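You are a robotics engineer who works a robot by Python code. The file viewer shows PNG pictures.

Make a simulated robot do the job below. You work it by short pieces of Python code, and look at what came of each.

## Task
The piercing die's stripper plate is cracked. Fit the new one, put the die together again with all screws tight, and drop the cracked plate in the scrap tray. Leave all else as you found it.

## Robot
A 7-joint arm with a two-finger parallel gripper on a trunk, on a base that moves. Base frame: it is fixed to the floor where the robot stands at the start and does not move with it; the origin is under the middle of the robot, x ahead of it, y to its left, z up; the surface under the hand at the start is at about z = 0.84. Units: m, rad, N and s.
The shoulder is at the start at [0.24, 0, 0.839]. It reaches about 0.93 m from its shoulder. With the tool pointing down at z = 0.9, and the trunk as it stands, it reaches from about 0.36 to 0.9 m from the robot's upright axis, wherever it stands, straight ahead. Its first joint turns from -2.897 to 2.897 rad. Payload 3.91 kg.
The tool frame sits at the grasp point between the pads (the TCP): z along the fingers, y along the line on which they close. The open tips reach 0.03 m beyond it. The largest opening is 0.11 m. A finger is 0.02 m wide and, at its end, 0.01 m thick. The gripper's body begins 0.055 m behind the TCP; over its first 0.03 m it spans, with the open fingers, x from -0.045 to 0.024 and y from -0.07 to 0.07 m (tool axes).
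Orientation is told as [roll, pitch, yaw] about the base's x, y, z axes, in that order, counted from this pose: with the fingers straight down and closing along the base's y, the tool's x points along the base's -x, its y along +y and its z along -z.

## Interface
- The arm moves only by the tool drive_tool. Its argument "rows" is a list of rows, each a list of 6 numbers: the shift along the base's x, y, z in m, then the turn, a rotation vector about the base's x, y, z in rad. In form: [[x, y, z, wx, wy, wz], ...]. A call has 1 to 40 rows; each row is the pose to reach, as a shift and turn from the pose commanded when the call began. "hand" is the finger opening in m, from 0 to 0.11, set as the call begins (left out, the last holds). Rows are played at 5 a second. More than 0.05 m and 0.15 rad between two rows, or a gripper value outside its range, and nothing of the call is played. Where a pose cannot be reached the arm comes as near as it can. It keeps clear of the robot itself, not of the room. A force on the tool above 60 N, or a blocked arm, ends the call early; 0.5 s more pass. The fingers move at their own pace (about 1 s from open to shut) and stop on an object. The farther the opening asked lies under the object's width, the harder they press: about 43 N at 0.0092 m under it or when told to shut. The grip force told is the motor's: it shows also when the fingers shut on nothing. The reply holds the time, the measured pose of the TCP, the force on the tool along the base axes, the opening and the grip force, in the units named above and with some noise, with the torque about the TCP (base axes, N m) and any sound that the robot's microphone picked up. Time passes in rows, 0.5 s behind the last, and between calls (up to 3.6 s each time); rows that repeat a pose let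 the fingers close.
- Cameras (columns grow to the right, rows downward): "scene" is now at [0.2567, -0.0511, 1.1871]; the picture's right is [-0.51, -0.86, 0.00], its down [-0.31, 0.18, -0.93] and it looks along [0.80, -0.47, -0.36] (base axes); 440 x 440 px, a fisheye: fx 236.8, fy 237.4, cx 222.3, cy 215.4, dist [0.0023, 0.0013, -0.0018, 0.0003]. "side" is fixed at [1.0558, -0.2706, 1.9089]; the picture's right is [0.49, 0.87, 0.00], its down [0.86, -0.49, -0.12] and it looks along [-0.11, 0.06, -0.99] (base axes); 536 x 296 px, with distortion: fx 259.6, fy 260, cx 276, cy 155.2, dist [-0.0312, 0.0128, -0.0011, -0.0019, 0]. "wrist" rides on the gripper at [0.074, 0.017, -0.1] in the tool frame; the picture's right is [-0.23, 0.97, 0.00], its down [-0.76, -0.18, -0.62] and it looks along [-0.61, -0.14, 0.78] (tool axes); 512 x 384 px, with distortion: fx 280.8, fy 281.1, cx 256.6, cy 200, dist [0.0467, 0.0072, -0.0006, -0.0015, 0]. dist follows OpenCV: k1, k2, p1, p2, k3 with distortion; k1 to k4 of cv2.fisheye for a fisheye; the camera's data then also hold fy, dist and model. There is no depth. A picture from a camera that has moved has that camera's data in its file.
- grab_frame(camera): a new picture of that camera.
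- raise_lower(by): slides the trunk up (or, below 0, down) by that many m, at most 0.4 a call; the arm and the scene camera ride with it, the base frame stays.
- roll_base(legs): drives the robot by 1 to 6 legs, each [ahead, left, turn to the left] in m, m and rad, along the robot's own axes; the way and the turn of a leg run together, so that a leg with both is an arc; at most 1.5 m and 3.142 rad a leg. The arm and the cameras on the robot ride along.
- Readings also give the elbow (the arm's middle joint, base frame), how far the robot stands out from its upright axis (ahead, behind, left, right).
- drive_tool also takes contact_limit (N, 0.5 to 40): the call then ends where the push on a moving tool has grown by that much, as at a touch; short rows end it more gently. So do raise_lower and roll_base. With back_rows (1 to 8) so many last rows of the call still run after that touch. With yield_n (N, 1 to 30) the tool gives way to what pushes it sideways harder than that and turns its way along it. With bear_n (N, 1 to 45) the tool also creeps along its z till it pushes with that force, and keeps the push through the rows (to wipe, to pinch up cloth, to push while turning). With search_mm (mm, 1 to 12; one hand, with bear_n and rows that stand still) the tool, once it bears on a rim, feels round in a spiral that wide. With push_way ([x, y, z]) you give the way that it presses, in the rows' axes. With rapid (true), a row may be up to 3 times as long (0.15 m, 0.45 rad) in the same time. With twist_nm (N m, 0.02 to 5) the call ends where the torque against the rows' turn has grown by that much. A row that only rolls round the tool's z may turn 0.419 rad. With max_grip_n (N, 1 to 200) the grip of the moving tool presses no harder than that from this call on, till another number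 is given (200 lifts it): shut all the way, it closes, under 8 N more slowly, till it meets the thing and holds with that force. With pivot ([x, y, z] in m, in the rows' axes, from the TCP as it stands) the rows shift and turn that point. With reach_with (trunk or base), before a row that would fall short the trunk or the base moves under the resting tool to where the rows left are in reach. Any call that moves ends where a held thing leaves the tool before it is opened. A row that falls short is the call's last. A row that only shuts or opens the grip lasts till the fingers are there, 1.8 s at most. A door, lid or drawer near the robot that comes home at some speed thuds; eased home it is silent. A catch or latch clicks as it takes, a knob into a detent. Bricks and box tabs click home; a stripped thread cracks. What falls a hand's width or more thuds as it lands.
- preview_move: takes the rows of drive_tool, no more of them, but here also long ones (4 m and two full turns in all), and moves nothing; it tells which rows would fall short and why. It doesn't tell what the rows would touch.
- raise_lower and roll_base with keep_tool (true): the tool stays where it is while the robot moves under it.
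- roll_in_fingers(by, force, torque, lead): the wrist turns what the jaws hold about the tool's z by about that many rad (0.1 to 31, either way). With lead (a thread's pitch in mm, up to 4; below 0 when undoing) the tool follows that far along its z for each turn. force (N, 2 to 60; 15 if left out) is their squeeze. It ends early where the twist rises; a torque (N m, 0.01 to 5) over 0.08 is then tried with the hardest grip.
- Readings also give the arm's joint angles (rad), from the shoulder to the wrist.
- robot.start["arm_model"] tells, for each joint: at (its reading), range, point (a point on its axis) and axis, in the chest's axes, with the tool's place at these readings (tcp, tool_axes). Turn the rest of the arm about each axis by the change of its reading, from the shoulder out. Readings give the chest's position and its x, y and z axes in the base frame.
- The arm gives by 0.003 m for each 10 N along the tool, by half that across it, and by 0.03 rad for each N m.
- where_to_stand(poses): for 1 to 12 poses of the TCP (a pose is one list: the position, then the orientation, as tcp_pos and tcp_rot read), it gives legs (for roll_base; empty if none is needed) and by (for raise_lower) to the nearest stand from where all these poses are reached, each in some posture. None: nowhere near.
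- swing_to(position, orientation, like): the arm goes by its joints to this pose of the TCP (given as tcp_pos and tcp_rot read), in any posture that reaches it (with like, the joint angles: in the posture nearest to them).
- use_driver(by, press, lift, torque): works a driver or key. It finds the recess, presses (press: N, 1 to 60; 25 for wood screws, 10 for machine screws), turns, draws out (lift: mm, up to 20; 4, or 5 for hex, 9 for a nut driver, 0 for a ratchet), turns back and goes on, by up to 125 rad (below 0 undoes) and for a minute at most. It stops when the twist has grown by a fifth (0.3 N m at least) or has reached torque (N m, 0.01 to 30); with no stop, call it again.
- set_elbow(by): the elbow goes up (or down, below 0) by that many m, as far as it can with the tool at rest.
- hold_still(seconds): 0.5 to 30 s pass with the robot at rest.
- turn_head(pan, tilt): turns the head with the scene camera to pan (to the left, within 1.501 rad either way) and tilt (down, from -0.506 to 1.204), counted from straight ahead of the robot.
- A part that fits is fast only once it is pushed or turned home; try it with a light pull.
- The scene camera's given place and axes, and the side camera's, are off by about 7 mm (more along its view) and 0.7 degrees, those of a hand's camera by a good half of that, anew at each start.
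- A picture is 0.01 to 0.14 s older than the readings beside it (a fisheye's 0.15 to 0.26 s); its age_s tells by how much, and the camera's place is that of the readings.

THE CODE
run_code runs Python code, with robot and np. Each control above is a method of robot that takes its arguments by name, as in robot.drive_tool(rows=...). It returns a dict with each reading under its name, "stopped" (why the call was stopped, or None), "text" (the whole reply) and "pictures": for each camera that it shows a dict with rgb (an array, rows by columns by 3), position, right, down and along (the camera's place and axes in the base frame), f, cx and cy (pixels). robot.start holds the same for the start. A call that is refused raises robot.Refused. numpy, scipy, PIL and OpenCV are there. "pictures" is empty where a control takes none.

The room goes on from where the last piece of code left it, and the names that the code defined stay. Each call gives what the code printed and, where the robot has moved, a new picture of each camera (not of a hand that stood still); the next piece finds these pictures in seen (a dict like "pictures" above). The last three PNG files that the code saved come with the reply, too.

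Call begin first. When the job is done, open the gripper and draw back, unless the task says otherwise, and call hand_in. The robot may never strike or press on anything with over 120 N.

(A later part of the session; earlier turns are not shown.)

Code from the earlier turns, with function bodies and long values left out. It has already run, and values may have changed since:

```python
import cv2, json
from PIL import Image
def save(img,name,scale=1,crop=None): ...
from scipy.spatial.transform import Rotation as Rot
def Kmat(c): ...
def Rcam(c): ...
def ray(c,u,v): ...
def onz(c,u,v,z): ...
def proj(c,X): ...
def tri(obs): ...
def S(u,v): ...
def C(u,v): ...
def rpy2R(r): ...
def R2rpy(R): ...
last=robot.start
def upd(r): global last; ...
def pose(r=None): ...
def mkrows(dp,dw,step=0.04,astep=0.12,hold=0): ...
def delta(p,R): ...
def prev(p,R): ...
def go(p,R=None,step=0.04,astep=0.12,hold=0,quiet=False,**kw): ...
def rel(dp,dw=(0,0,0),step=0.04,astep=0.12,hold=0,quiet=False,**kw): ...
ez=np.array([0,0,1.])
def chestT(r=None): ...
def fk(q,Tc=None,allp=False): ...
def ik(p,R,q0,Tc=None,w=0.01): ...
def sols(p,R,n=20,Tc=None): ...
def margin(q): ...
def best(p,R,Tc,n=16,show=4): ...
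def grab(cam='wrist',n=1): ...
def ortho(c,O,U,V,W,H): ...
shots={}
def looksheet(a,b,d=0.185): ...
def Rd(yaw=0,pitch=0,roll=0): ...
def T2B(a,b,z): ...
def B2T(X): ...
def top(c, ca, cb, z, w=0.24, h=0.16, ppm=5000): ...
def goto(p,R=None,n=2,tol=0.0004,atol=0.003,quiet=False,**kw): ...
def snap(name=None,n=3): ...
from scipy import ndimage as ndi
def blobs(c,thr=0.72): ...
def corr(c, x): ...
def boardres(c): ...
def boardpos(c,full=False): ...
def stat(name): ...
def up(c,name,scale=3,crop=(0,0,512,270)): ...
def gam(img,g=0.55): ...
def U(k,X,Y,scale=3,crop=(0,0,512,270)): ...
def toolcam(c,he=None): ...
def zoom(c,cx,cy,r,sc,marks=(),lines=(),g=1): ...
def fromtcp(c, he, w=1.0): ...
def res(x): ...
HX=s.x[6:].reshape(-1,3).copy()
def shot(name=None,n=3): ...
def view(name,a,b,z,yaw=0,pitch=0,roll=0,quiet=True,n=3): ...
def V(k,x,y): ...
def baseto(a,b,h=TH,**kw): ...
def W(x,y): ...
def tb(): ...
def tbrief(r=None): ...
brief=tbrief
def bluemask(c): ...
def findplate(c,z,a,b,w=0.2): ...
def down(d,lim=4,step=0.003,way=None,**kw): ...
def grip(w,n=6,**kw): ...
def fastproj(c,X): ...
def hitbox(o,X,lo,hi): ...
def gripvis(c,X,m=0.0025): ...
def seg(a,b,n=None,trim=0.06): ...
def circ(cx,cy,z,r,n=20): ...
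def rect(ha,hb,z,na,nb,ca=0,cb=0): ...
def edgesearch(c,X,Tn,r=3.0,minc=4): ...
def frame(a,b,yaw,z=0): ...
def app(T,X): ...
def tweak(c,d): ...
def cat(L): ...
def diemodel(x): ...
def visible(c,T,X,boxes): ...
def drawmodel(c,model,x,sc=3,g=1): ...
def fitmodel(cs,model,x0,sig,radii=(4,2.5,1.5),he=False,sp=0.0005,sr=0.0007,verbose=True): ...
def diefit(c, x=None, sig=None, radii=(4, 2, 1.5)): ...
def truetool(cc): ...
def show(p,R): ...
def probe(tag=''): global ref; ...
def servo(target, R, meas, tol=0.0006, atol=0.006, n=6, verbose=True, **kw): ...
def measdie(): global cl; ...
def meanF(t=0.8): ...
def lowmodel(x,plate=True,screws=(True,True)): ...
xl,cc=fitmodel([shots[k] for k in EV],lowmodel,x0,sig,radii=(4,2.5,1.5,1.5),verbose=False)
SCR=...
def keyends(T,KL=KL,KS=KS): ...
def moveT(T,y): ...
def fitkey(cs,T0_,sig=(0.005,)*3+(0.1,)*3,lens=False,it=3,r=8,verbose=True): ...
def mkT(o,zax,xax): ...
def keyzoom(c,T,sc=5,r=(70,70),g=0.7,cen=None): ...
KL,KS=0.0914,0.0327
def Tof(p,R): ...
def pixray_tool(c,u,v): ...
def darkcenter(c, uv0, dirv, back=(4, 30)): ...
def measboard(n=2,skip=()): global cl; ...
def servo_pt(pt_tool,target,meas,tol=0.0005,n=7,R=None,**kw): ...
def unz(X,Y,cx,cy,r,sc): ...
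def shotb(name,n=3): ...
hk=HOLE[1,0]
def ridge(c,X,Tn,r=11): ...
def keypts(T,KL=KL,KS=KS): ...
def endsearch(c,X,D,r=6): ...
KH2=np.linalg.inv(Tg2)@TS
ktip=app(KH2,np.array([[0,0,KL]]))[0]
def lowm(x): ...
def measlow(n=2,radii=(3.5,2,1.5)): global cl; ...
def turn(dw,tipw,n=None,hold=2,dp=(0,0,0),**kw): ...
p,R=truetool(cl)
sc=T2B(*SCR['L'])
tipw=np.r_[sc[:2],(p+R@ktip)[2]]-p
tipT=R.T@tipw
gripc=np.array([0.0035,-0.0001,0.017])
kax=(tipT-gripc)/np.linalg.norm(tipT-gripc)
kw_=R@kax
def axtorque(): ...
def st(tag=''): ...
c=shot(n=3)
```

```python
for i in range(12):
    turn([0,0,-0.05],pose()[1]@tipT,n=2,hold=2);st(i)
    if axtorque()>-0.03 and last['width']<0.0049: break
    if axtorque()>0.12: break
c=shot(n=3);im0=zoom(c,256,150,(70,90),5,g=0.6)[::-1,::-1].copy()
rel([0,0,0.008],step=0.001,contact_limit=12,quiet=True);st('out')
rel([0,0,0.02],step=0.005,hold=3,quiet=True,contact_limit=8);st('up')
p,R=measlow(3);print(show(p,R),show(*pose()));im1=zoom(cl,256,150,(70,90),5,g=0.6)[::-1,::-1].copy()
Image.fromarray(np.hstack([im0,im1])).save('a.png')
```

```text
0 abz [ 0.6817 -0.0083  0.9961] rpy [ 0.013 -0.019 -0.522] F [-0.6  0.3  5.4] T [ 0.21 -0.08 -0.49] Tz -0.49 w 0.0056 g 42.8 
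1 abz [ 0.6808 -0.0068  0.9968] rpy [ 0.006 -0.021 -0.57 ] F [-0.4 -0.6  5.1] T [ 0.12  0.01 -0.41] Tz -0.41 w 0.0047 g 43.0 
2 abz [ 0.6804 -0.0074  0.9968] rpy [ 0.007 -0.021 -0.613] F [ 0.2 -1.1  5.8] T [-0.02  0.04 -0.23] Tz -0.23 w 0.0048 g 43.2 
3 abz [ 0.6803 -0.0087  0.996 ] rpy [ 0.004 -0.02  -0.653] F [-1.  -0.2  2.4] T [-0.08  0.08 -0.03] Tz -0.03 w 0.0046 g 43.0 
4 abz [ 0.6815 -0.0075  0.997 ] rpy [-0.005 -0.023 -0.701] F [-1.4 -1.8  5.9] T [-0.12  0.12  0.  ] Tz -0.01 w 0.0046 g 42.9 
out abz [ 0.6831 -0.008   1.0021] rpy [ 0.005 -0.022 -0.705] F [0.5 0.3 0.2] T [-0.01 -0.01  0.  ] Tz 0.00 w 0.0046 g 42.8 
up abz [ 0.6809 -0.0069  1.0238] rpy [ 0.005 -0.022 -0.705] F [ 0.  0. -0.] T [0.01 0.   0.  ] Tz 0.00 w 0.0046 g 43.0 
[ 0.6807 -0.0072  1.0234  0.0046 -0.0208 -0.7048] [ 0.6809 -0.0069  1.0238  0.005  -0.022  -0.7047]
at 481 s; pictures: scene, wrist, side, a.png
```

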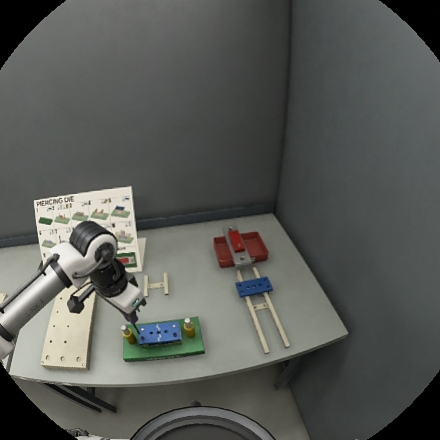

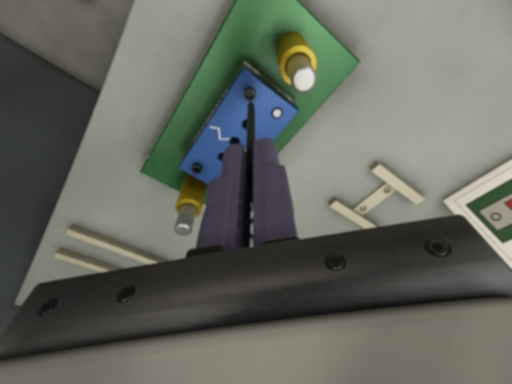

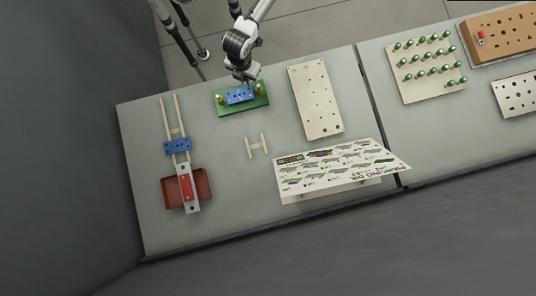

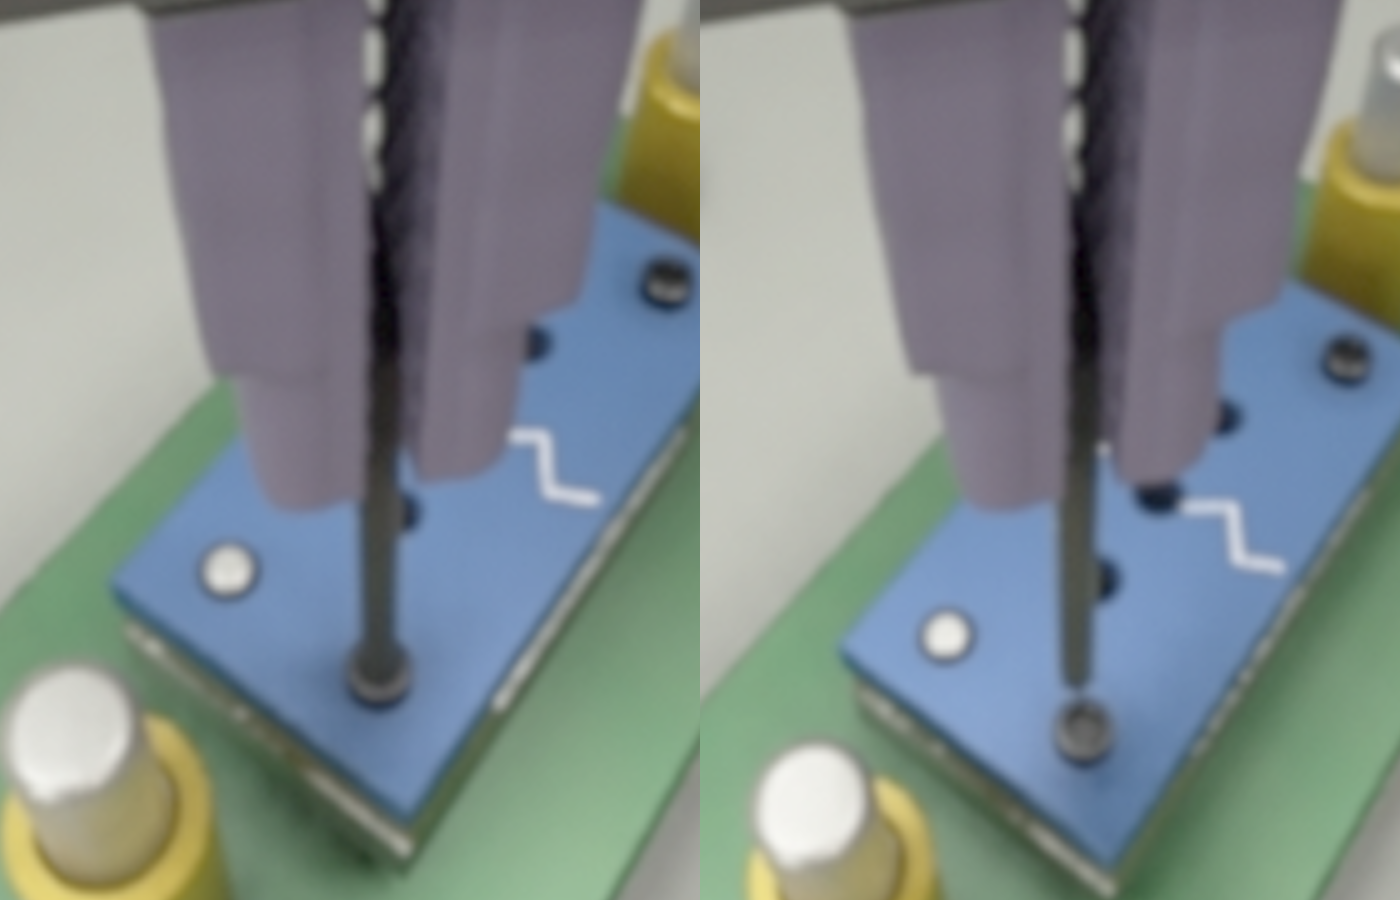

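```python
def findtip(c,tip0,axis=(0,0,1),rad=0.0024,back=(4,26)):
    # the tip of a dark shank, seen against something lighter: tool coordinates at the height of tip0
    tc=toolcam(c);ax=np.array(axis,float);uv=proj(tc,[tip0,tip0-0.01*ax]);t=uv[0]-uv[1];t/=np.linalg.norm(t)
    uvc,co,w_=darkcenter(c,uv[0],t,back)
    s=np.arange(-8,14,0.25);Q=uvc+s[:,None]*t;g=c['rgb'].astype(np.float32).mean(2)
    pr=cv2.remap(g,Q[None,:,0].astype(np.float32),Q[None,:,1].astype(np.float32),cv2.INTER_CUBIC)[0];gr=np.gradient(ndi.gaussian_filter1d(pr,2));j=np.argmax(gr)
    v=tip0-np.array(tc['position']);dist=np.linalg.norm(v);ext=rad*abs(v@ax)/dist*281/dist
    ue=uvc+(s[j]-ext)*t;o,d=pixray_tool(c,*ue);return o+d*((tip0-o)@ax)/(d@ax),ue,w_
go(T2B(0.69,0.0,1.10),Rd(-0.5),quiet=True)
Rb=Rd(0.6)
go(T2B(0.76,0.20,1.08),Rb,quiet=True)
go(T2B(*hk)+[0,0,0.025]-Rb@tipT,Rb,step=0.02,hold=3)
c=shot(n=4);tip3,ue,w_=findtip(c,tipT);print(tip3,ue,w_,findtip(shots['k2h'],ktip),ktip)
Image.fromarray(zoom(c,252,110,(40,40),10,[ue],g=0.8)[::-1,::-1].copy()).save('a.png')
```

```text
t 486.3 abz [0.8118 0.2517 0.9849] rpy [-0.002 -0.003  0.605] F [-0.3  0.4 -0.9] T [-0.    0.01 -0.01] w 0.0045 g 42.8 stop None
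    mean force: [0.26, 0.27, -0.2]
[ 0.0044 -0.0007  0.0947] [250.6184 104.931 ] 7.589704379439354 (array([ 0.004 , -0.0002,  0.0948]), array([251.3936, 105.3568]), np.float64(7.729715380817652)) [ 0.0036 -0.0004  0.0948]
at 486 s; pictures: scene, wrist, side, a.png
```

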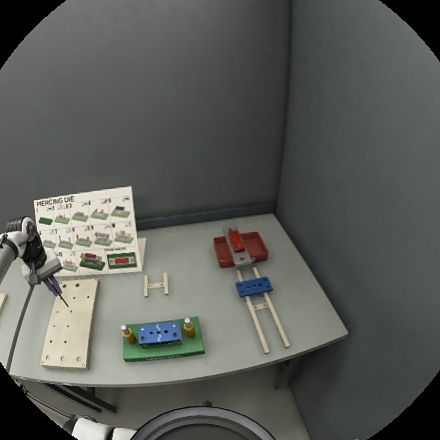

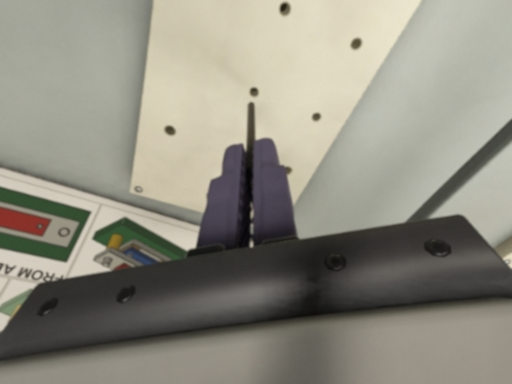

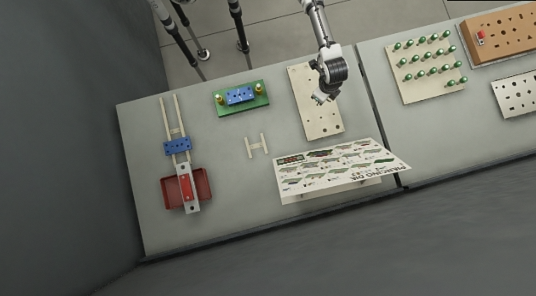

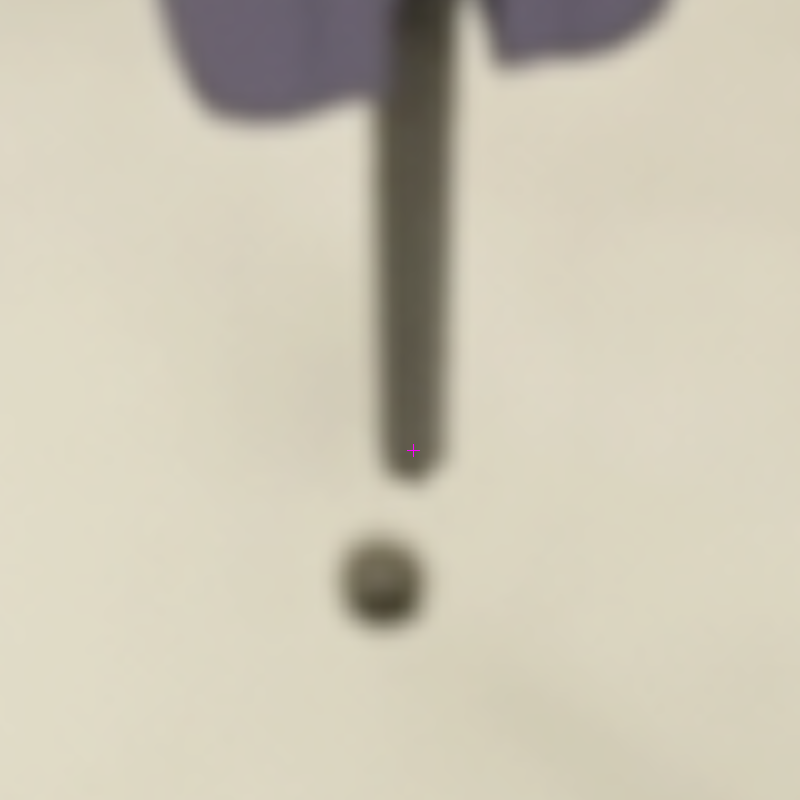

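```python
def peg_in(tip,target,meas,depth,lim=3,tries=5,tol=0.0006,over=0.002):
    for t in range(tries):
        servo_pt(tip,np.array(target)+[0,0,over],meas,tol=tol,n=4)
        down(over+0.004,lim,0.001,quiet=True)
        p,R=pose();d=target[2]-(p+R@tip)[2];print('  try',t,'depth %.1f'%(d*1000),np.round(B2T(last['contact_force']),1),last['stopped'] is not None)
        if not last['stopped'] or d>0.002:
            down(depth-d+0.003,lim+1,0.0012,quiet=True);p,R=pose();d=target[2]-(p+R@tip)[2];print('  depth %.1f'%(d*1000),last['stopped'] is not None);return d
        rel([0,0,0.002],hold=1,quiet=True)
    return None
d=peg_in(tip3,T2B(*hk),lambda:measboard(2,skip=(4,)),0.011)
meanF(0.5)
def survey_key(yaw0,tag):
    ks_=[]
    for i,(dy,z) in enumerate([(0,1.02),(-0.9,1.02),(-1.7,1.02),(-0.85,1.03),(0.8,1.02)]):
        if view('tmp',hk[0],hk[1],z,yaw0+dy,0,n=1) is not None: shotb((tag,i));ks_.append((tag,i))
    sx=T2B(np.cos(yaw0),np.sin(yaw0),0);zax=-sx*np.sin(0.095)-ez*np.cos(0.095)
    T=fitkey([shots[k] for k in ks_],mkT(T2B(hk[0],hk[1],0.855)-sx*0.0007-zax*KL,zax,sx),r=12,it=5)
    print('tip',B2T(app(T,np.array([[0,0,KL]]))[0]))
    ims=[keyzoom(shots[k],T,2.5,(60,80)) for k in ks_];Image.fromarray(np.hstack(ims)).save('a.png')
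    return T
if d and d>0.008:
    grip(0.010,4);grip(0.03,3);rel([0,0,0.05],step=0.015,quiet=True);grip(0.11,3)
    TS=survey_key(0.6,'S2')
```

```text
point err mm [ -1.61   1.51 -23.78]
   point err mm [ 0.51 -0.11 -0.11]
  try 0 depth 3.4 [3.1 2.1 0.7] False
t 491.0 abz [0.8073 0.253  0.9495] rpy [-0.009  0.004  0.602] F [ 1.1 -0.6  1.3] T [-0.04 -0.02 -0.02] w 0.0045 g 42.6 stop stopped in row 8: the force on the tool changed by as much as was asked; the commanded pose now lies on the row's line, as far along as the tool got
  depth 10.0 True
   abz [0.8073 0.2531 0.9495] mean F [ 0.37 -0.16  0.4 ] T [-0.01 -0.04 -0.03] w 0.0045
t 492.7 abz [0.8073 0.2531 0.9495] rpy [-0.009  0.004  0.602] F [-1.4  0.7 -1. ] T [-0.    0.01 -0.01] w 0.0101 g 0.0 stop None
    mean force: [0.22, 0.25, 0.15]
t 493.9 abz [0.8073 0.2531 0.9495] rpy [-0.009  0.004  0.602] F [ 0.1 -0.3 -0.4] T [-0.02 -0.04 -0.01] w 0.03 g 0.0 stop None
    mean force: [0.27, -0.06, -0.22]
t 496.7 abz [0.8098 0.2532 0.9993] rpy [-0.006  0.001  0.604] F [-0.3 -0.1 -0.2] T [0.   0.   0.01] w 0.1099 g 0.1 stop None
    mean force: [-0.25, 0.19, 0.14]
key corner [0.813  0.255  0.9465] long [-0.0819 -0.0646 -0.9945] short [ 0.8155  0.5693 -0.1041] len 0.0914 0.0327 n [(42, 1), (42, 1), (42, 1), (42, 1), (39, 1)] w [4.6 4.9 5.4 5.1 4.9] cost 0.11
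tip [0.8055 0.2491 0.8556]
at 508 s; pictures: scene, wrist, side, a.png
```

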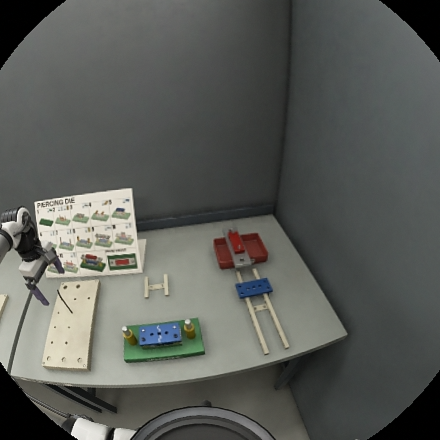

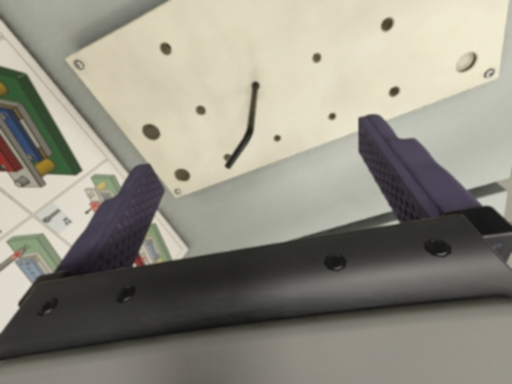

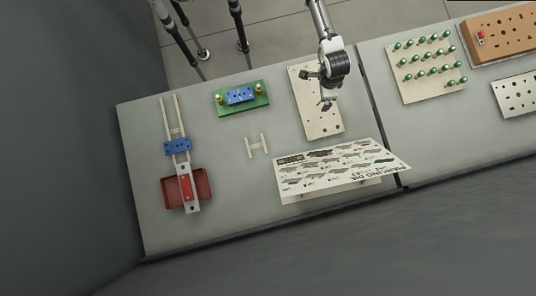

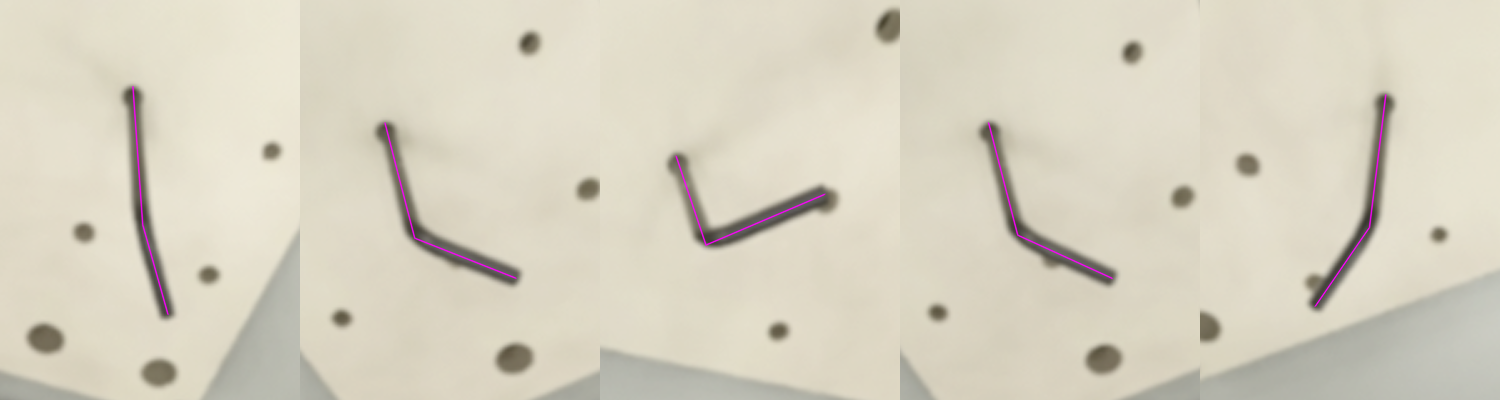

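```python
def mkKH3(al=np.radians(25),xc=0.021,zt=-0.014):
    T=np.eye(4);xk=np.array([np.cos(al),0,-np.sin(al)]);zk=np.array([np.sin(al),0,np.cos(al)])
    T[:3,:3]=np.c_[xk,np.cross(zk,xk),zk];T[:3,3]=np.array([0,0,zt])-xc*xk;return T
KH3=mkKH3();print(KH3,app(KH3,np.array([[0,0,KL],[KS,0,0],[0,0,0.04]])))
Tg=TS@np.linalg.inv(KH3);pg,Rg=Tg[:3,3],Tg[:3,:3];print(show(pg,Rg))
def chain(poses):
    rows=[];p0_,R0_=pose();pp,RR=p0_,R0_
    for p,R in poses:
        rows.append(list(map(float,np.r_[p-p0_,Rot.from_matrix(R@R0_.T).as_rotvec()])))
    return robot.preview_move(rows=rows)['text']
best(pg,Rg,chestT(),n=10)
tip3k=app(KH3,np.array([[0,0,KL]]))[0]
q=np.array([-1.55,1.688,1.379,2.325,-1.787,-1.621,0.777])
for s_ in 'LR':
    for yaw in (-2.6,-2.1,-1.57,-1.0,-0.5,0,0.5,1.0):
        R=Rd(yaw,-np.radians(25));p=T2B(*SCR[s_])-R@tip3k;qq,e=ik(p,R,q);print(s_,yaw,np.round(qq,2),'%.3f'%e,'margin %.2f'%margin(qq))
```

```text
[[ 0.9063 -0.      0.4226 -0.019 ]
 [ 0.      1.      0.      0.    ]
 [-0.4226  0.      0.9063 -0.0051]
 [ 0.      0.      0.      1.    ]] [[ 0.0196  0.      0.0777]
 [ 0.0106  0.     -0.0189]
 [-0.0021  0.      0.0311]]
[ 0.8243  0.2628  0.9323  0.007  -0.5407 -2.5352]
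   [-0.92  1.6   1.91  0.48  1.16  1.98 -0.16] elbow [ 0.62 -0.02  1.14] margin 0.03
   [-0.46  1.57 -1.78  0.49  1.93 -1.99 -2.79] elbow [ 0.66 -0.11  1.14] margin 0.02
   [-0.93  1.59  1.86  0.49 -1.93 -1.99  2.98] elbow [ 0.62 -0.02  1.14] margin 0.02
L -2.6 [-1.41  1.45  1.42  2.01 -1.95 -1.92  1.89] 0.000 margin 0.09
L -2.1 [-1.54  1.43  1.41  2.07 -1.97 -1.77  1.49] 0.000 margin 0.24
L -1.57 [-1.7   1.43  1.42  2.19 -1.93 -1.57  1.05] 0.000 margin 0.38
L -1.0 [-1.84  1.44  1.43  2.36 -1.78 -1.37  0.48] 0.000 margin 0.20
L -0.5 [-1.88  1.41  1.42  2.51 -1.55 -1.36 -0.12] 0.000 margin 0.05
L 0 [-1.79  1.55  1.44  2.55 -1.4  -1.35 -0.77] 0.218 margin 0.02
L 0.5 [-1.6   1.66  1.47  2.55 -1.32 -1.52 -1.47] 0.290 margin 0.02
L 1.0 [-1.41  1.48  1.43  2.55 -1.26 -1.95 -2.04] 0.083 margin 0.02
R -2.6 [-1.26  1.44  1.42  2.11 -1.98 -1.83  1.66] 0.000 margin 0.18
R -2.1 [-1.41  1.43  1.42  2.19 -1.97 -1.65  1.27] 0.000 margin 0.35
R -1.57 [-1.57  1.45  1.43  2.33 -1.89 -1.45  0.8 ] 0.000 margin 0.24
R -1.0 [-1.68  1.46  1.43  2.5  -1.69 -1.32  0.18] 0.000 margin 0.07
R -0.5 [-1.64  1.61  1.46  2.55 -1.55 -1.22 -0.42] 0.254 margin 0.02
R 0 [-1.48  1.8   1.49  2.55 -1.45 -1.25 -1.14] 0.464 margin 0.02
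R 0.5 [-1.25  1.84  1.52  2.55 -1.41 -1.5  -1.84] 0.387 margin 0.02
R 1.0 [-1.11  1.67  1.49  2.55 -1.41 -1.87 -2.41] 0.071 margin 0.02
at 508 s; pictures: none, as the robot has not moved
```

```python
def grasp_key(TS,KHx,appr=0.05,w=0.035):
    Tg=TS@np.linalg.inv(KHx);pg,Rg=Tg[:3,3],Tg[:3,:3]
    t=prev(pg-Rg[:,2]*appr,Rg);print(show(pg,Rg),t)
    assert 'every row' in t
    go(pg-Rg[:,2]*appr,Rg,hand=w,hold=2,quiet=True)
    r=go(pg,Rg,step=0.005,hold=2,contact_limit=3,quiet=True);assert not r['stopped']
    servo(pg,Rg,lambda:measboard(2,skip=(4,)),tol=0.0007,atol=0.008,n=5)
    grip(0.012,3);grip(0.0,6)
    measboard(3,skip=(4,));KHm=np.linalg.inv(Tof(*truetool(cl)))@TS
    rel(-TS[:3,2]*0.014,step=0.002,contact_limit=6)
    rel([0,0,0.015],step=0.008,hold=3,quiet=True)
    return KHm
KH2[:3,:3]=np.diag([-1.,-1,1]);KH2[:3,3]=[0.002,0,0.003]
KHm=grasp_key(TS,KH2);tp=app(KHm,np.array([[0,0,KL]]))[0]
Rb=Rd(-2.3)
print(prev(T2B(*hk)+[0,0,0.025]-Rb@tp,Rb))
go(T2B(*hk)+[0,0,0.025]-Rd(-0.9)@tp,Rd(-0.9),quiet=True)
go(T2B(*hk)+[0,0,0.025]-Rb@tp,Rb,hold=3)
c=shot(n=4);tp2,ue,w_=findtip(c,tp);print(tp,tp2,last['joint angles'])
d=peg_in(tp2,T2B(*hk),lambda:measboard(2,skip=(4,)),0.011)
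if d and d>0.008:
    grip(0.010,4);grip(0.03,3);rel([0,0,0.05],step=0.015,quiet=True);grip(0.11,3)
```

```text
[ 0.8149  0.2563  0.9492 -0.0061  0.1043  0.6094] every row is in reach
   servo err mm [-1.7   0.49  1.07] mrad [ 0.  -5.6  4.9]
   servo err mm [-0.35  0.31 -0.64] mrad [ 0.2 -5.8  4.8]
t 514.6 abz [0.8144 0.2559 0.9491] rpy [-0.001  0.108  0.61 ] F [-0.2 -0.   0.2] T [-0.04  0.03 -0.02] w 0.0121 g 0.0 stop None
    mean force: [0.18, -0.23, -0.05]
t 516.4 abz [0.8144 0.2559 0.9491] rpy [-0.001  0.108  0.61 ] F [-0.3  0.8  0.3] T [-0.03 -0.05  0.02] w 0.0043 g 42.9 stop None
    mean force: [-0.12, 0.06, 0.15]
t 518.2 abz [0.815  0.2571 0.965 ] rpy [-0.001  0.108  0.61 ] F [0.4 0.1 0.9] T [-0.02 -0.    0.  ] w 0.0043 g 42.9 stop None
every row is in reach
t 525.5 abz [0.8045 0.2479 0.9864] rpy [-0.001 -0.006 -2.306] F [ 0.5  0.6 -0.4] T [ 0.04 -0.02  0.02] w 0.0043 g 42.7 stop None
    mean force: [0.02, 0.19, -0.06]
[0.0019 0.     0.095 ] [ 0.0024 -0.0002  0.095 ] [-1.429, 1.606, 1.513, 1.44, -1.602, -1.635, 2.288]
   point err mm [ -0.11  -0.02 -24.2 ]
   point err mm [-0.11  0.19  0.32]
  try 0 depth 5.7 [0.3 0.7 0.1] False
t 530.2 abz [0.8051 0.2476 0.9511] rpy [ 0.001 -0.004 -2.304] F [-0.1 -0.8 -0.4] T [ 0.   -0.05  0.  ] w 0.0043 g 42.6 stop stopped in row 7: the force on the tool changed by as much as was asked; the commanded pose now lies on the row's line, as far along as the tool got
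  depth 8.8 True
t 531.4 abz [0.8051 0.2476 0.9511] rpy [ 0.001 -0.004 -2.304] F [-0.2 -0.5 -0.5] T [-0.04 -0.05 -0.01] w 0.0105 g 0.0 stop None
    mean force: [0.34, 0.22, 0.15]
t 532.5 abz [0.8051 0.2476 0.9511] rpy [ 0.001 -0.004 -2.304] F [-0.9 -0.6 -0.4] T [ 0.   -0.04  0.  ] w 0.0302 g 0.1 stop None
    mean force: [0.26, -0.23, 0.17]
t 535.2 abz [0.8051 0.247  0.9987] rpy [-0.001 -0.004 -2.304] F [0.4 0.2 0.7] T [ 0.02 -0.    0.  ] w 0.1097 g 0.0 stop None
    mean force: [0.0, 0.08, 0.1]
at 535 s; pictures: scene, wrist, side
```

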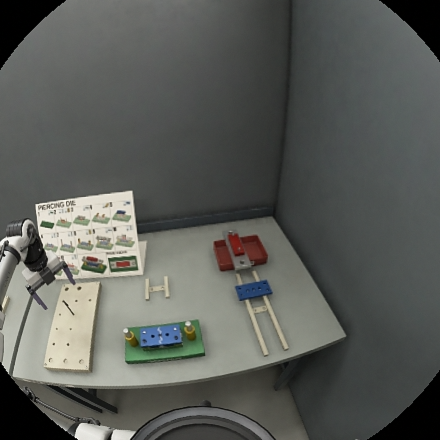

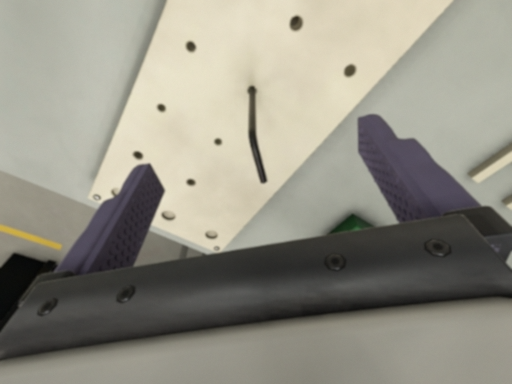

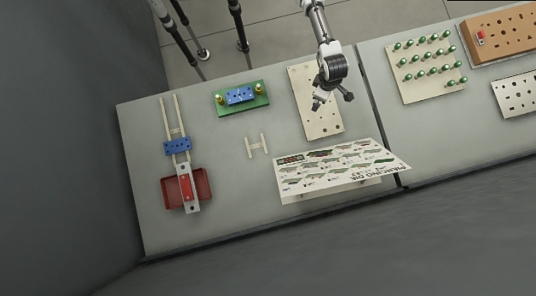

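```python
go(T2B(0.78,0.2,1.07),Rd(-1.2),hold=1,quiet=True)
baseto(0.05,-0.08)
def survey_key(yaws,kyaw,tag):
    ks_=[]
    for i,yw in enumerate(yaws):
        if view('tmp',hk[0]-0.005,hk[1]-0.005,1.02,yw,0,n=1) is not None:
            shotb((tag,i));ks_.append((tag,i));print('   seen-read',np.round(B2T(truetool(cl)[0]-pose()[0])*1000,1),cl['nfit'])
    sx=T2B(np.cos(kyaw),np.sin(kyaw),0);zax=-sx*np.sin(0.1)-ez*np.cos(0.1)
    T=fitkey([shots[k] for k in ks_],mkT(T2B(hk[0],hk[1],0.8555)-sx*0.0007-zax*KL,zax,sx),r=12,it=5)
    print('tip',B2T(app(T,np.array([[0,0,KL]]))[0]))
    ims=[keyzoom(shots[k],T,2.5,(60,80)) for k in ks_];Image.fromarray(np.hstack(ims)).save('a.png')
    return T
TS=survey_key([-1.9,-1.2,-0.5,0.3,1.4,2.2],-2.3,'S3')
Tg=TS@np.linalg.inv(KH3);pg,Rg=Tg[:3,3],Tg[:3,:3];print(show(pg,Rg),prev(pg,Rg))
for s_ in 'LR':
    for yaw in (-2.6,-2.1,-1.57,-1.0,-0.5,0,0.5,1.0):
        R=Rd(yaw,-np.radians(25));p=T2B(*SCR[s_])-R@tip3k;qq,e=ik(p,R,q);print(s_,yaw,np.round(qq,2),'%.3f'%e,'margin %.2f'%margin(qq))
```

```text
time_s: 539.2
tcp_pos: [0.755, 0.069, 1.0709]
tcp_rot: [0.002, -0.005, -1.448]
contact_force: [-0.7, 0.9, 0.4]
torque: [-0.01, 0.0, 0.02]
width: 0.1097
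grip_force: 0.1
joint angles: [-1.489, 1.712, 1.396, 1.607, -1.721, -1.733, 1.049]
elbow: [0.4152, 0.1738, 1.2089]
trunk travel left (down, up): [-0.669, 0.013]
robot x, y, heading: [0.0342, -0.0861, -0.259]
stands out: [0.729, 0.34, 0.434, 0.34]
chest position: [0.1672, -0.1253, 1.154]
chest axes: [[0.9677, -0.2521, 0.0003], [0.2521, 0.9677, -0.0003], [-0.0002, 0.0003, 1.0]]
head pan, tilt: [-0.201, 0.602]
base in table frame [ 0.0545 -0.0749  0.    ] -0.0076725877128165365
   seen-read [-0.8  0.2  0.4] 6
   seen-read [ 0.8  0.2 -1.4] 7
   seen-read [0.2 0.1 0.1] 6
   seen-read [-0.2 -0.3 -0.6] 8
   seen-read [ 0.3 -1.   0.4] 10
   seen-read [ 0.2 -0.9  0.4] 8
key corner [0.8048 0.2474 0.9465] long [ 0.0156  0.0182 -0.9997] short [-0.6679 -0.7439 -0.024 ] len 0.0914 0.0327 n [(42, 1), (42, 1), (42, 1), (42, 1), (10, 1), (42, 1)] w [4.9 4.9 5.2 4.8 4.8 4.8] cost 0.04
tip [0.8062 0.2491 0.8551]
[ 0.7949  0.2365  0.9335  0.0006 -0.4603  0.8389] every row is in reach
L -2.6 [-1.18  1.45  1.46  1.85 -1.91 -1.85  1.84] 0.000 margin 0.15
L -2.1 [-1.31  1.42  1.45  1.94 -1.91 -1.69  1.42] 0.000 margin 0.32
L -1.57 [-1.46  1.43  1.46  2.09 -1.85 -1.48  0.94] 0.000 margin 0.48
L -1.0 [-1.58  1.43  1.48  2.28 -1.65 -1.31  0.32] 0.000 margin 0.29
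L -0.5 [-1.59  1.35  1.46  2.42 -1.37 -1.39 -0.32] 0.000 margin 0.14
L 0 [-1.47  1.23  1.42  2.5  -1.11 -1.67 -0.91] 0.000 margin 0.06
L 0.5 [-1.28  1.16  1.39  2.49 -0.97 -1.99 -1.45] 0.000 margin 0.02
L 1.0 [-1.15  1.43  1.49  2.39 -1.16 -1.99 -2.13] 0.000 margin 0.02
R -2.6 [-1.03  1.44  1.46  1.91 -1.92 -1.78  1.65] 0.000 margin 0.23
R -2.1 [-1.17  1.43  1.46  2.02 -1.9  -1.59  1.22] 0.000 margin 0.42
R -1.57 [-1.31  1.44  1.48  2.18 -1.8  -1.39  0.71] 0.000 margin 0.38
R -1.0 [-1.39  1.42  1.48  2.36 -1.54 -1.31  0.03] 0.000 margin 0.20
R -0.5 [-1.34  1.3   1.45  2.49 -1.25 -1.5  -0.59] 0.000 margin 0.08
R 0 [-1.18  1.21  1.42  2.53 -1.04 -1.81 -1.17] 0.000 margin 0.04
R 0.5 [-1.01  1.3   1.45  2.47 -1.05 -1.99 -1.78] 0.000 margin 0.02
R 1.0 [-0.88  1.5   1.52  2.34 -1.27 -1.99 -2.39] 0.000 margin 0.02
at 553 s; pictures: scene, wrist, side, a.png
```

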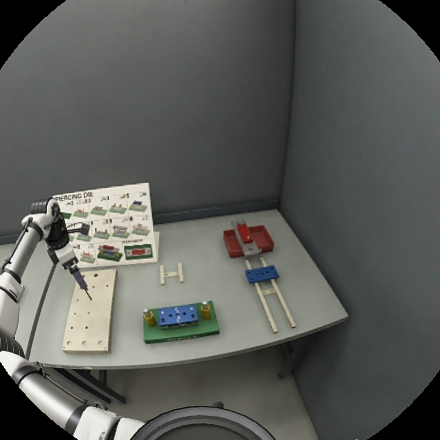

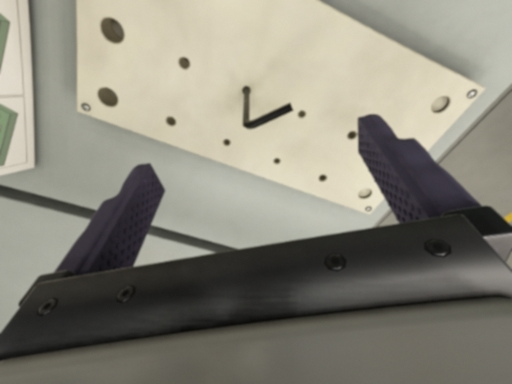

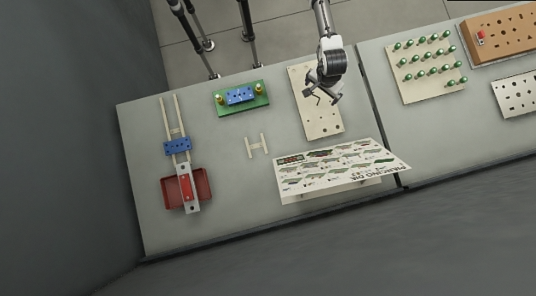

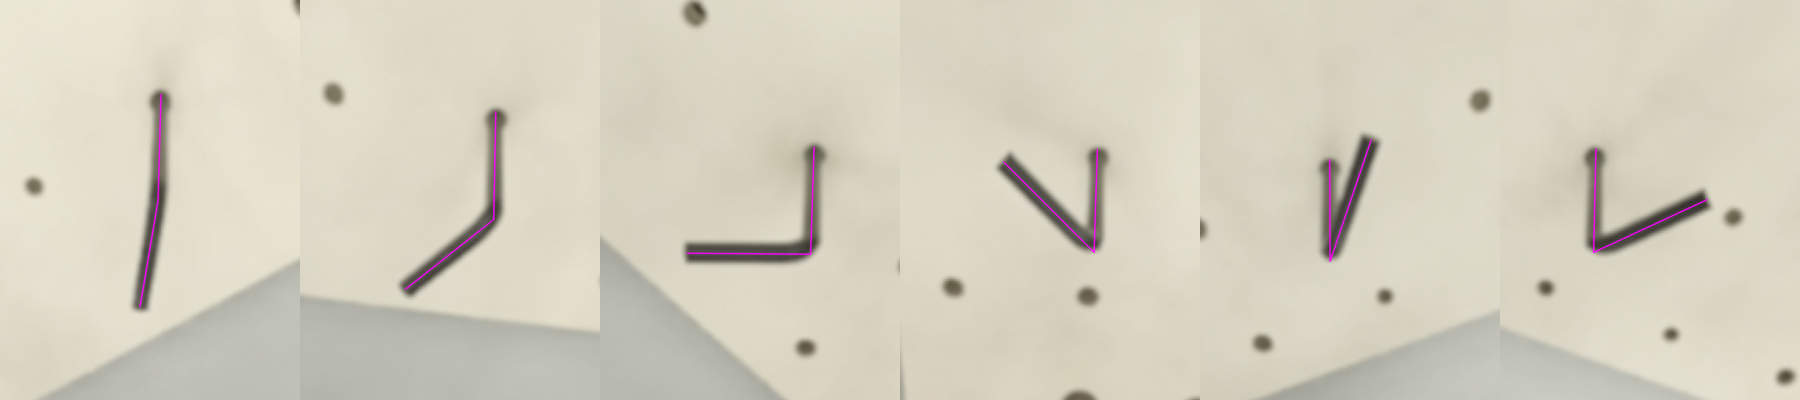

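```python
KHm=grasp_key(TS,KH3,appr=0.06);print(KHm)
tp=app(KHm,np.array([[0,0,KL]]))[0]
c=shot('k3h',4);tp2,ue,w_=findtip(c,tp,KHm[:3,2],back=(4,24));print(tp,tp2,w_)
im=keyzoom(c,Tof(*truetool(c))@KHm,5,(80,100),cen=(256,160))[::-1,::-1].copy();Image.fromarray(im).save('a.png')
```

```text
[ 0.7949  0.2365  0.9335  0.0006 -0.4603  0.8389] every row is in reach
   servo err mm [-1.07  0.14 -0.97] mrad [ 1.1 -5.2 -3.5]
   servo err mm [-1.15  0.6  -0.97] mrad [ 1.2 -5.2 -3.1]
   servo err mm [-0.39 -0.59  1.08] mrad [ 1.  -5.5 -3.1]
t 562.3 abz [0.7951 0.2379 0.9323] rpy [ 0.003 -0.456  0.837] F [0.7 0.2 0.3] T [0.01 0.   0.03] w 0.0119 g 0.0 stop None
    mean force: [-0.12, 0.06, -0.1]
t 564.1 abz [0.7951 0.2378 0.9323] rpy [ 0.003 -0.456  0.837] F [0.4 0.1 0.3] T [ 0.04 -0.02 -0.03] w 0.0041 g 42.8 stop None
    mean force: [-0.02, 0.02, 0.1]
t 566.0 abz [0.795  0.2353 0.946 ] rpy [ 0.003 -0.456  0.837] F [-0.5 -0.4  0.2] T [-0.01 -0.    0.01] w 0.0041 g 43.1 stop None
[[ 0.9083  0.004   0.4183 -0.0188]
 [-0.0021  1.     -0.005   0.0001]
 [-0.4183  0.0037  0.9083 -0.0066]
 [ 0.      0.      0.      1.    ]]
[ 0.0194 -0.0003  0.0764] [ 0.0207 -0.      0.0758] 8.07829013839364
at 567 s; pictures: scene, wrist, side, a.png
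```

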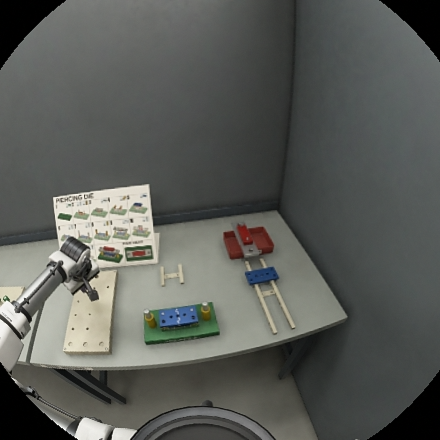

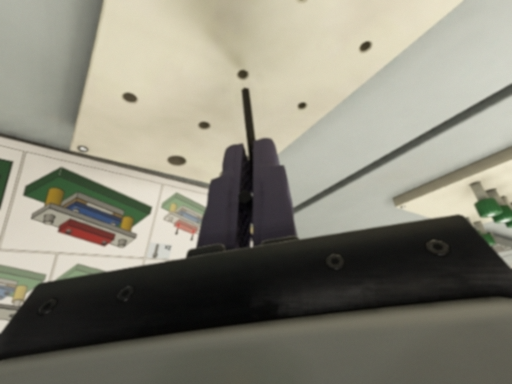

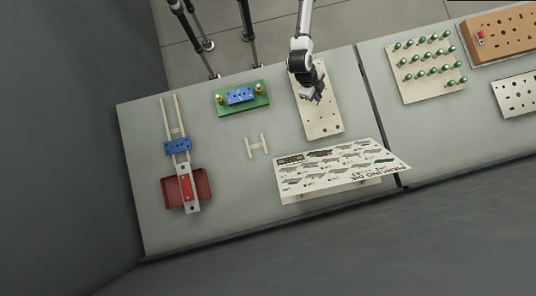

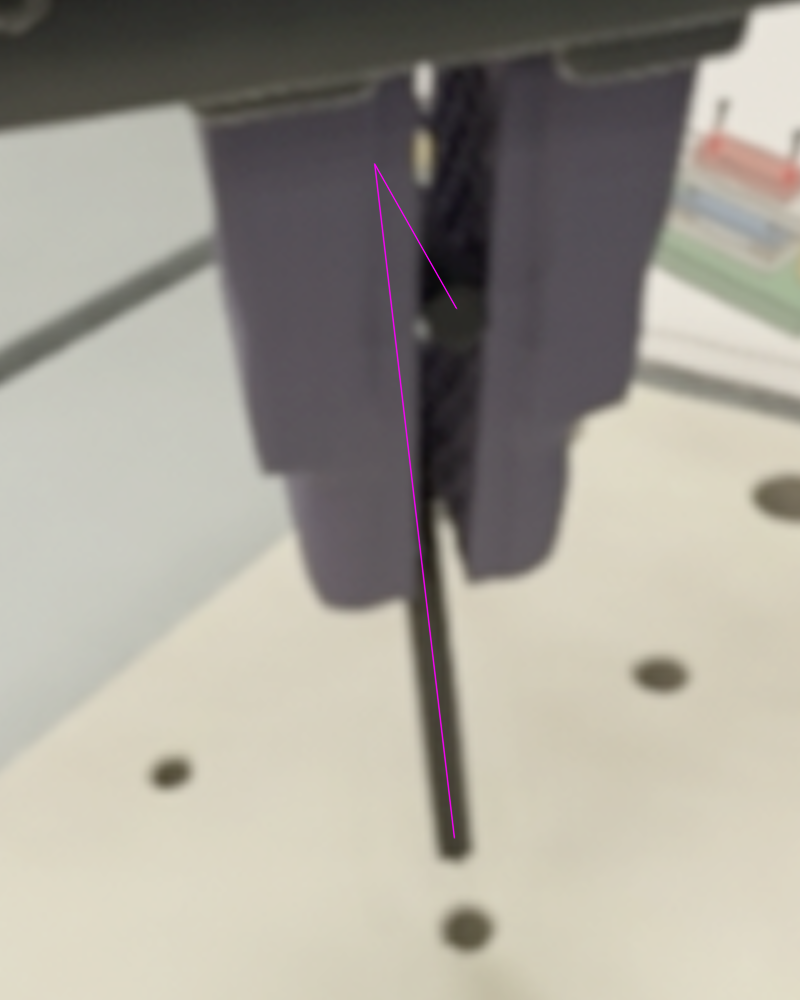

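```python
kaxT=KHm[:3,2].copy()
def Rkey(yaw):
    # tool orientation with the key's long leg straight down
    R=Rd(yaw,-np.arctan2(kaxT[0],kaxT[2]));w=np.cross(R@kaxT,-ez);return Rot.from_rotvec(w).as_matrix()@R
Rq=Rkey(0.6)
go(T2B(0.835,0.222,0.871)-Rq@tp,Rq,hold=2,step=0.02,quiet=True)
down(0.010,2.5,0.0007);F,T=meanF(0.6)
p,R=measboard(4,skip=());c=cl
tc=toolcam(c);o,d=pixray_tool(c,*ue)
ow=p+R@o;dw_=R@d;zb=np.median(HX[:,2]);X=ow+dw_*(zb-ow[2])/dw_[2];tipc=R.T@(X-p);print(tp,tp2,tipc,cl['nfit'],np.round(B2T(p-pose()[0])*1000,1))
ow=pose()[0]+pose()[1]@o;X=ow+dw_*(zb-ow[2])/dw_[2];print('by readings',pose()[1].T@(X-pose()[0]))
Image.fromarray(zoom(c,246,95,(40,40),10,[ue],g=0.8)[::-1,::-1].copy()).save('a.png')
rel([0,0,0.01],hold=1,quiet=True)
```

```text
t 571.2 abz [0.8242 0.2128 0.9459] rpy [ 0.002 -0.434  0.597] F [ 0.3 -0.  -0.4] T [ 0.02 -0.05 -0.01] w 0.0041 g 42.8 stop stopped in row 9: the force on the tool changed by as much as was asked; the commanded pose now lies on the row's line, as far along as the tool got
   abz [0.8228 0.2138 0.9472] mean F [ 0.01  0.03 -0.33] T [-0.03 -0.01 -0.05] w 0.0041
[ 0.0194 -0.0003  0.0764] [ 0.0207 -0.      0.0758] [ 0.019  -0.0006  0.0815] 5 [ 0.9 -0.9 -0.4]
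by readings [ 0.0187 -0.0005  0.0821]
at 572 s; pictures: scene, wrist, side, a.png
```

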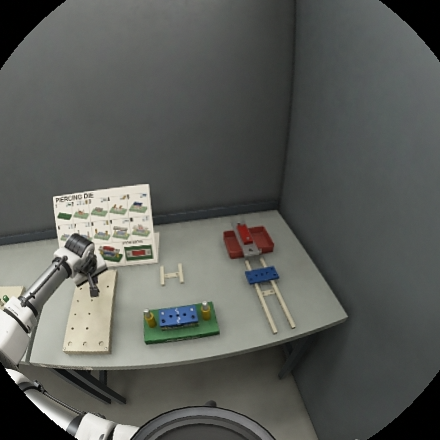

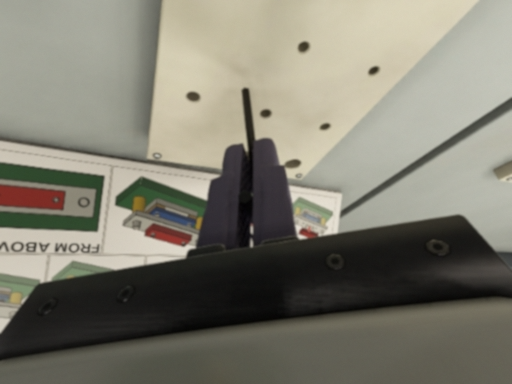

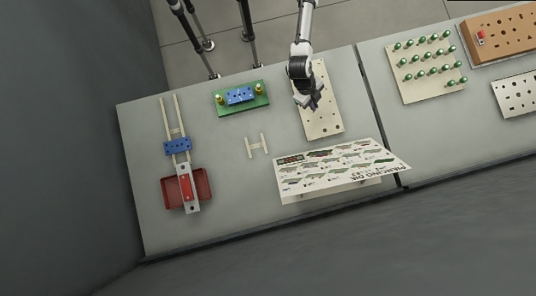

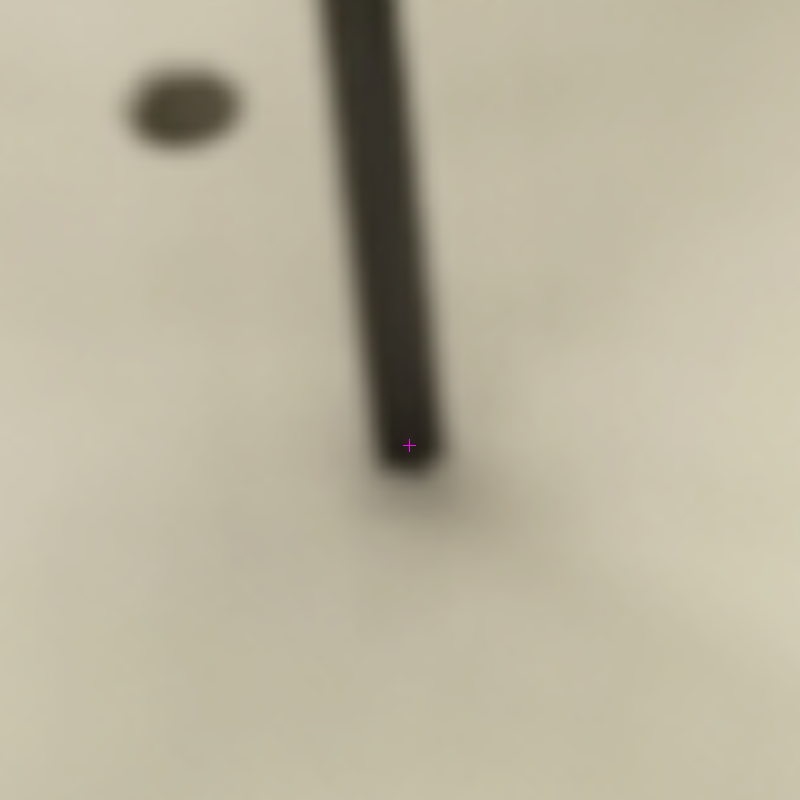

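```python
def creep(fz,maxd,step=0.001,way=None,verbose=True):
    way=-ez if way is None else way;f0=None
    for i in range(int(round(maxd/step))):
        rel(way*step,hold=4,quiet=True);F=np.array(last['mean force'])
        if verbose: print('   ',tb(),np.round(B2T(F),1))
        if -F@way>fz: return True
    return False
rel([0,0,-0.010],step=0.003,hold=1,quiet=True,contact_limit=4)
creep(2.0,0.008)
p,R=measboard(4,skip=());c=cl
ow=p+R@o;dw_=R@d;X=ow+dw_*(zb-ow[2])/dw_[2];tipc=R.T@(X-p);print(tp,tp2,tipc,cl['nfit'],np.round(B2T(p-pose()[0])*1000,1))
ow=pose()[0]+pose()[1]@o;X=ow+dw_*(zb-ow[2])/dw_[2];tipr=pose()[1].T@(X-pose()[0]);print('by readings',tipr)
Image.fromarray(zoom(c,246,95,(40,40),10,[ue],g=0.8)[::-1,::-1].copy()).save('a.png')
rel([0,0,0.015],hold=1,quiet=True)
```

```text
[0.8242 0.214  0.9469] [-0.   0.1 -0.3]
    [0.824  0.2137 0.9466] [ 0.2  0.  -0. ]
    [0.824  0.2137 0.9467] [ 0.3 -0.1  0.1]
    [0.825  0.2145 0.9458] [-0.2  0.5  1. ]
    [0.8248 0.2145 0.9457] [-0.5  0.2  3.9]
[ 0.0194 -0.0003  0.0764] [ 0.0207 -0.      0.0758] [ 0.0198 -0.0004  0.0789] 5 [-1.  -0.9 -1. ]
by readings [ 0.0195 -0.0004  0.0801]
at 580 s; pictures: scene, wrist, side, a.png
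```

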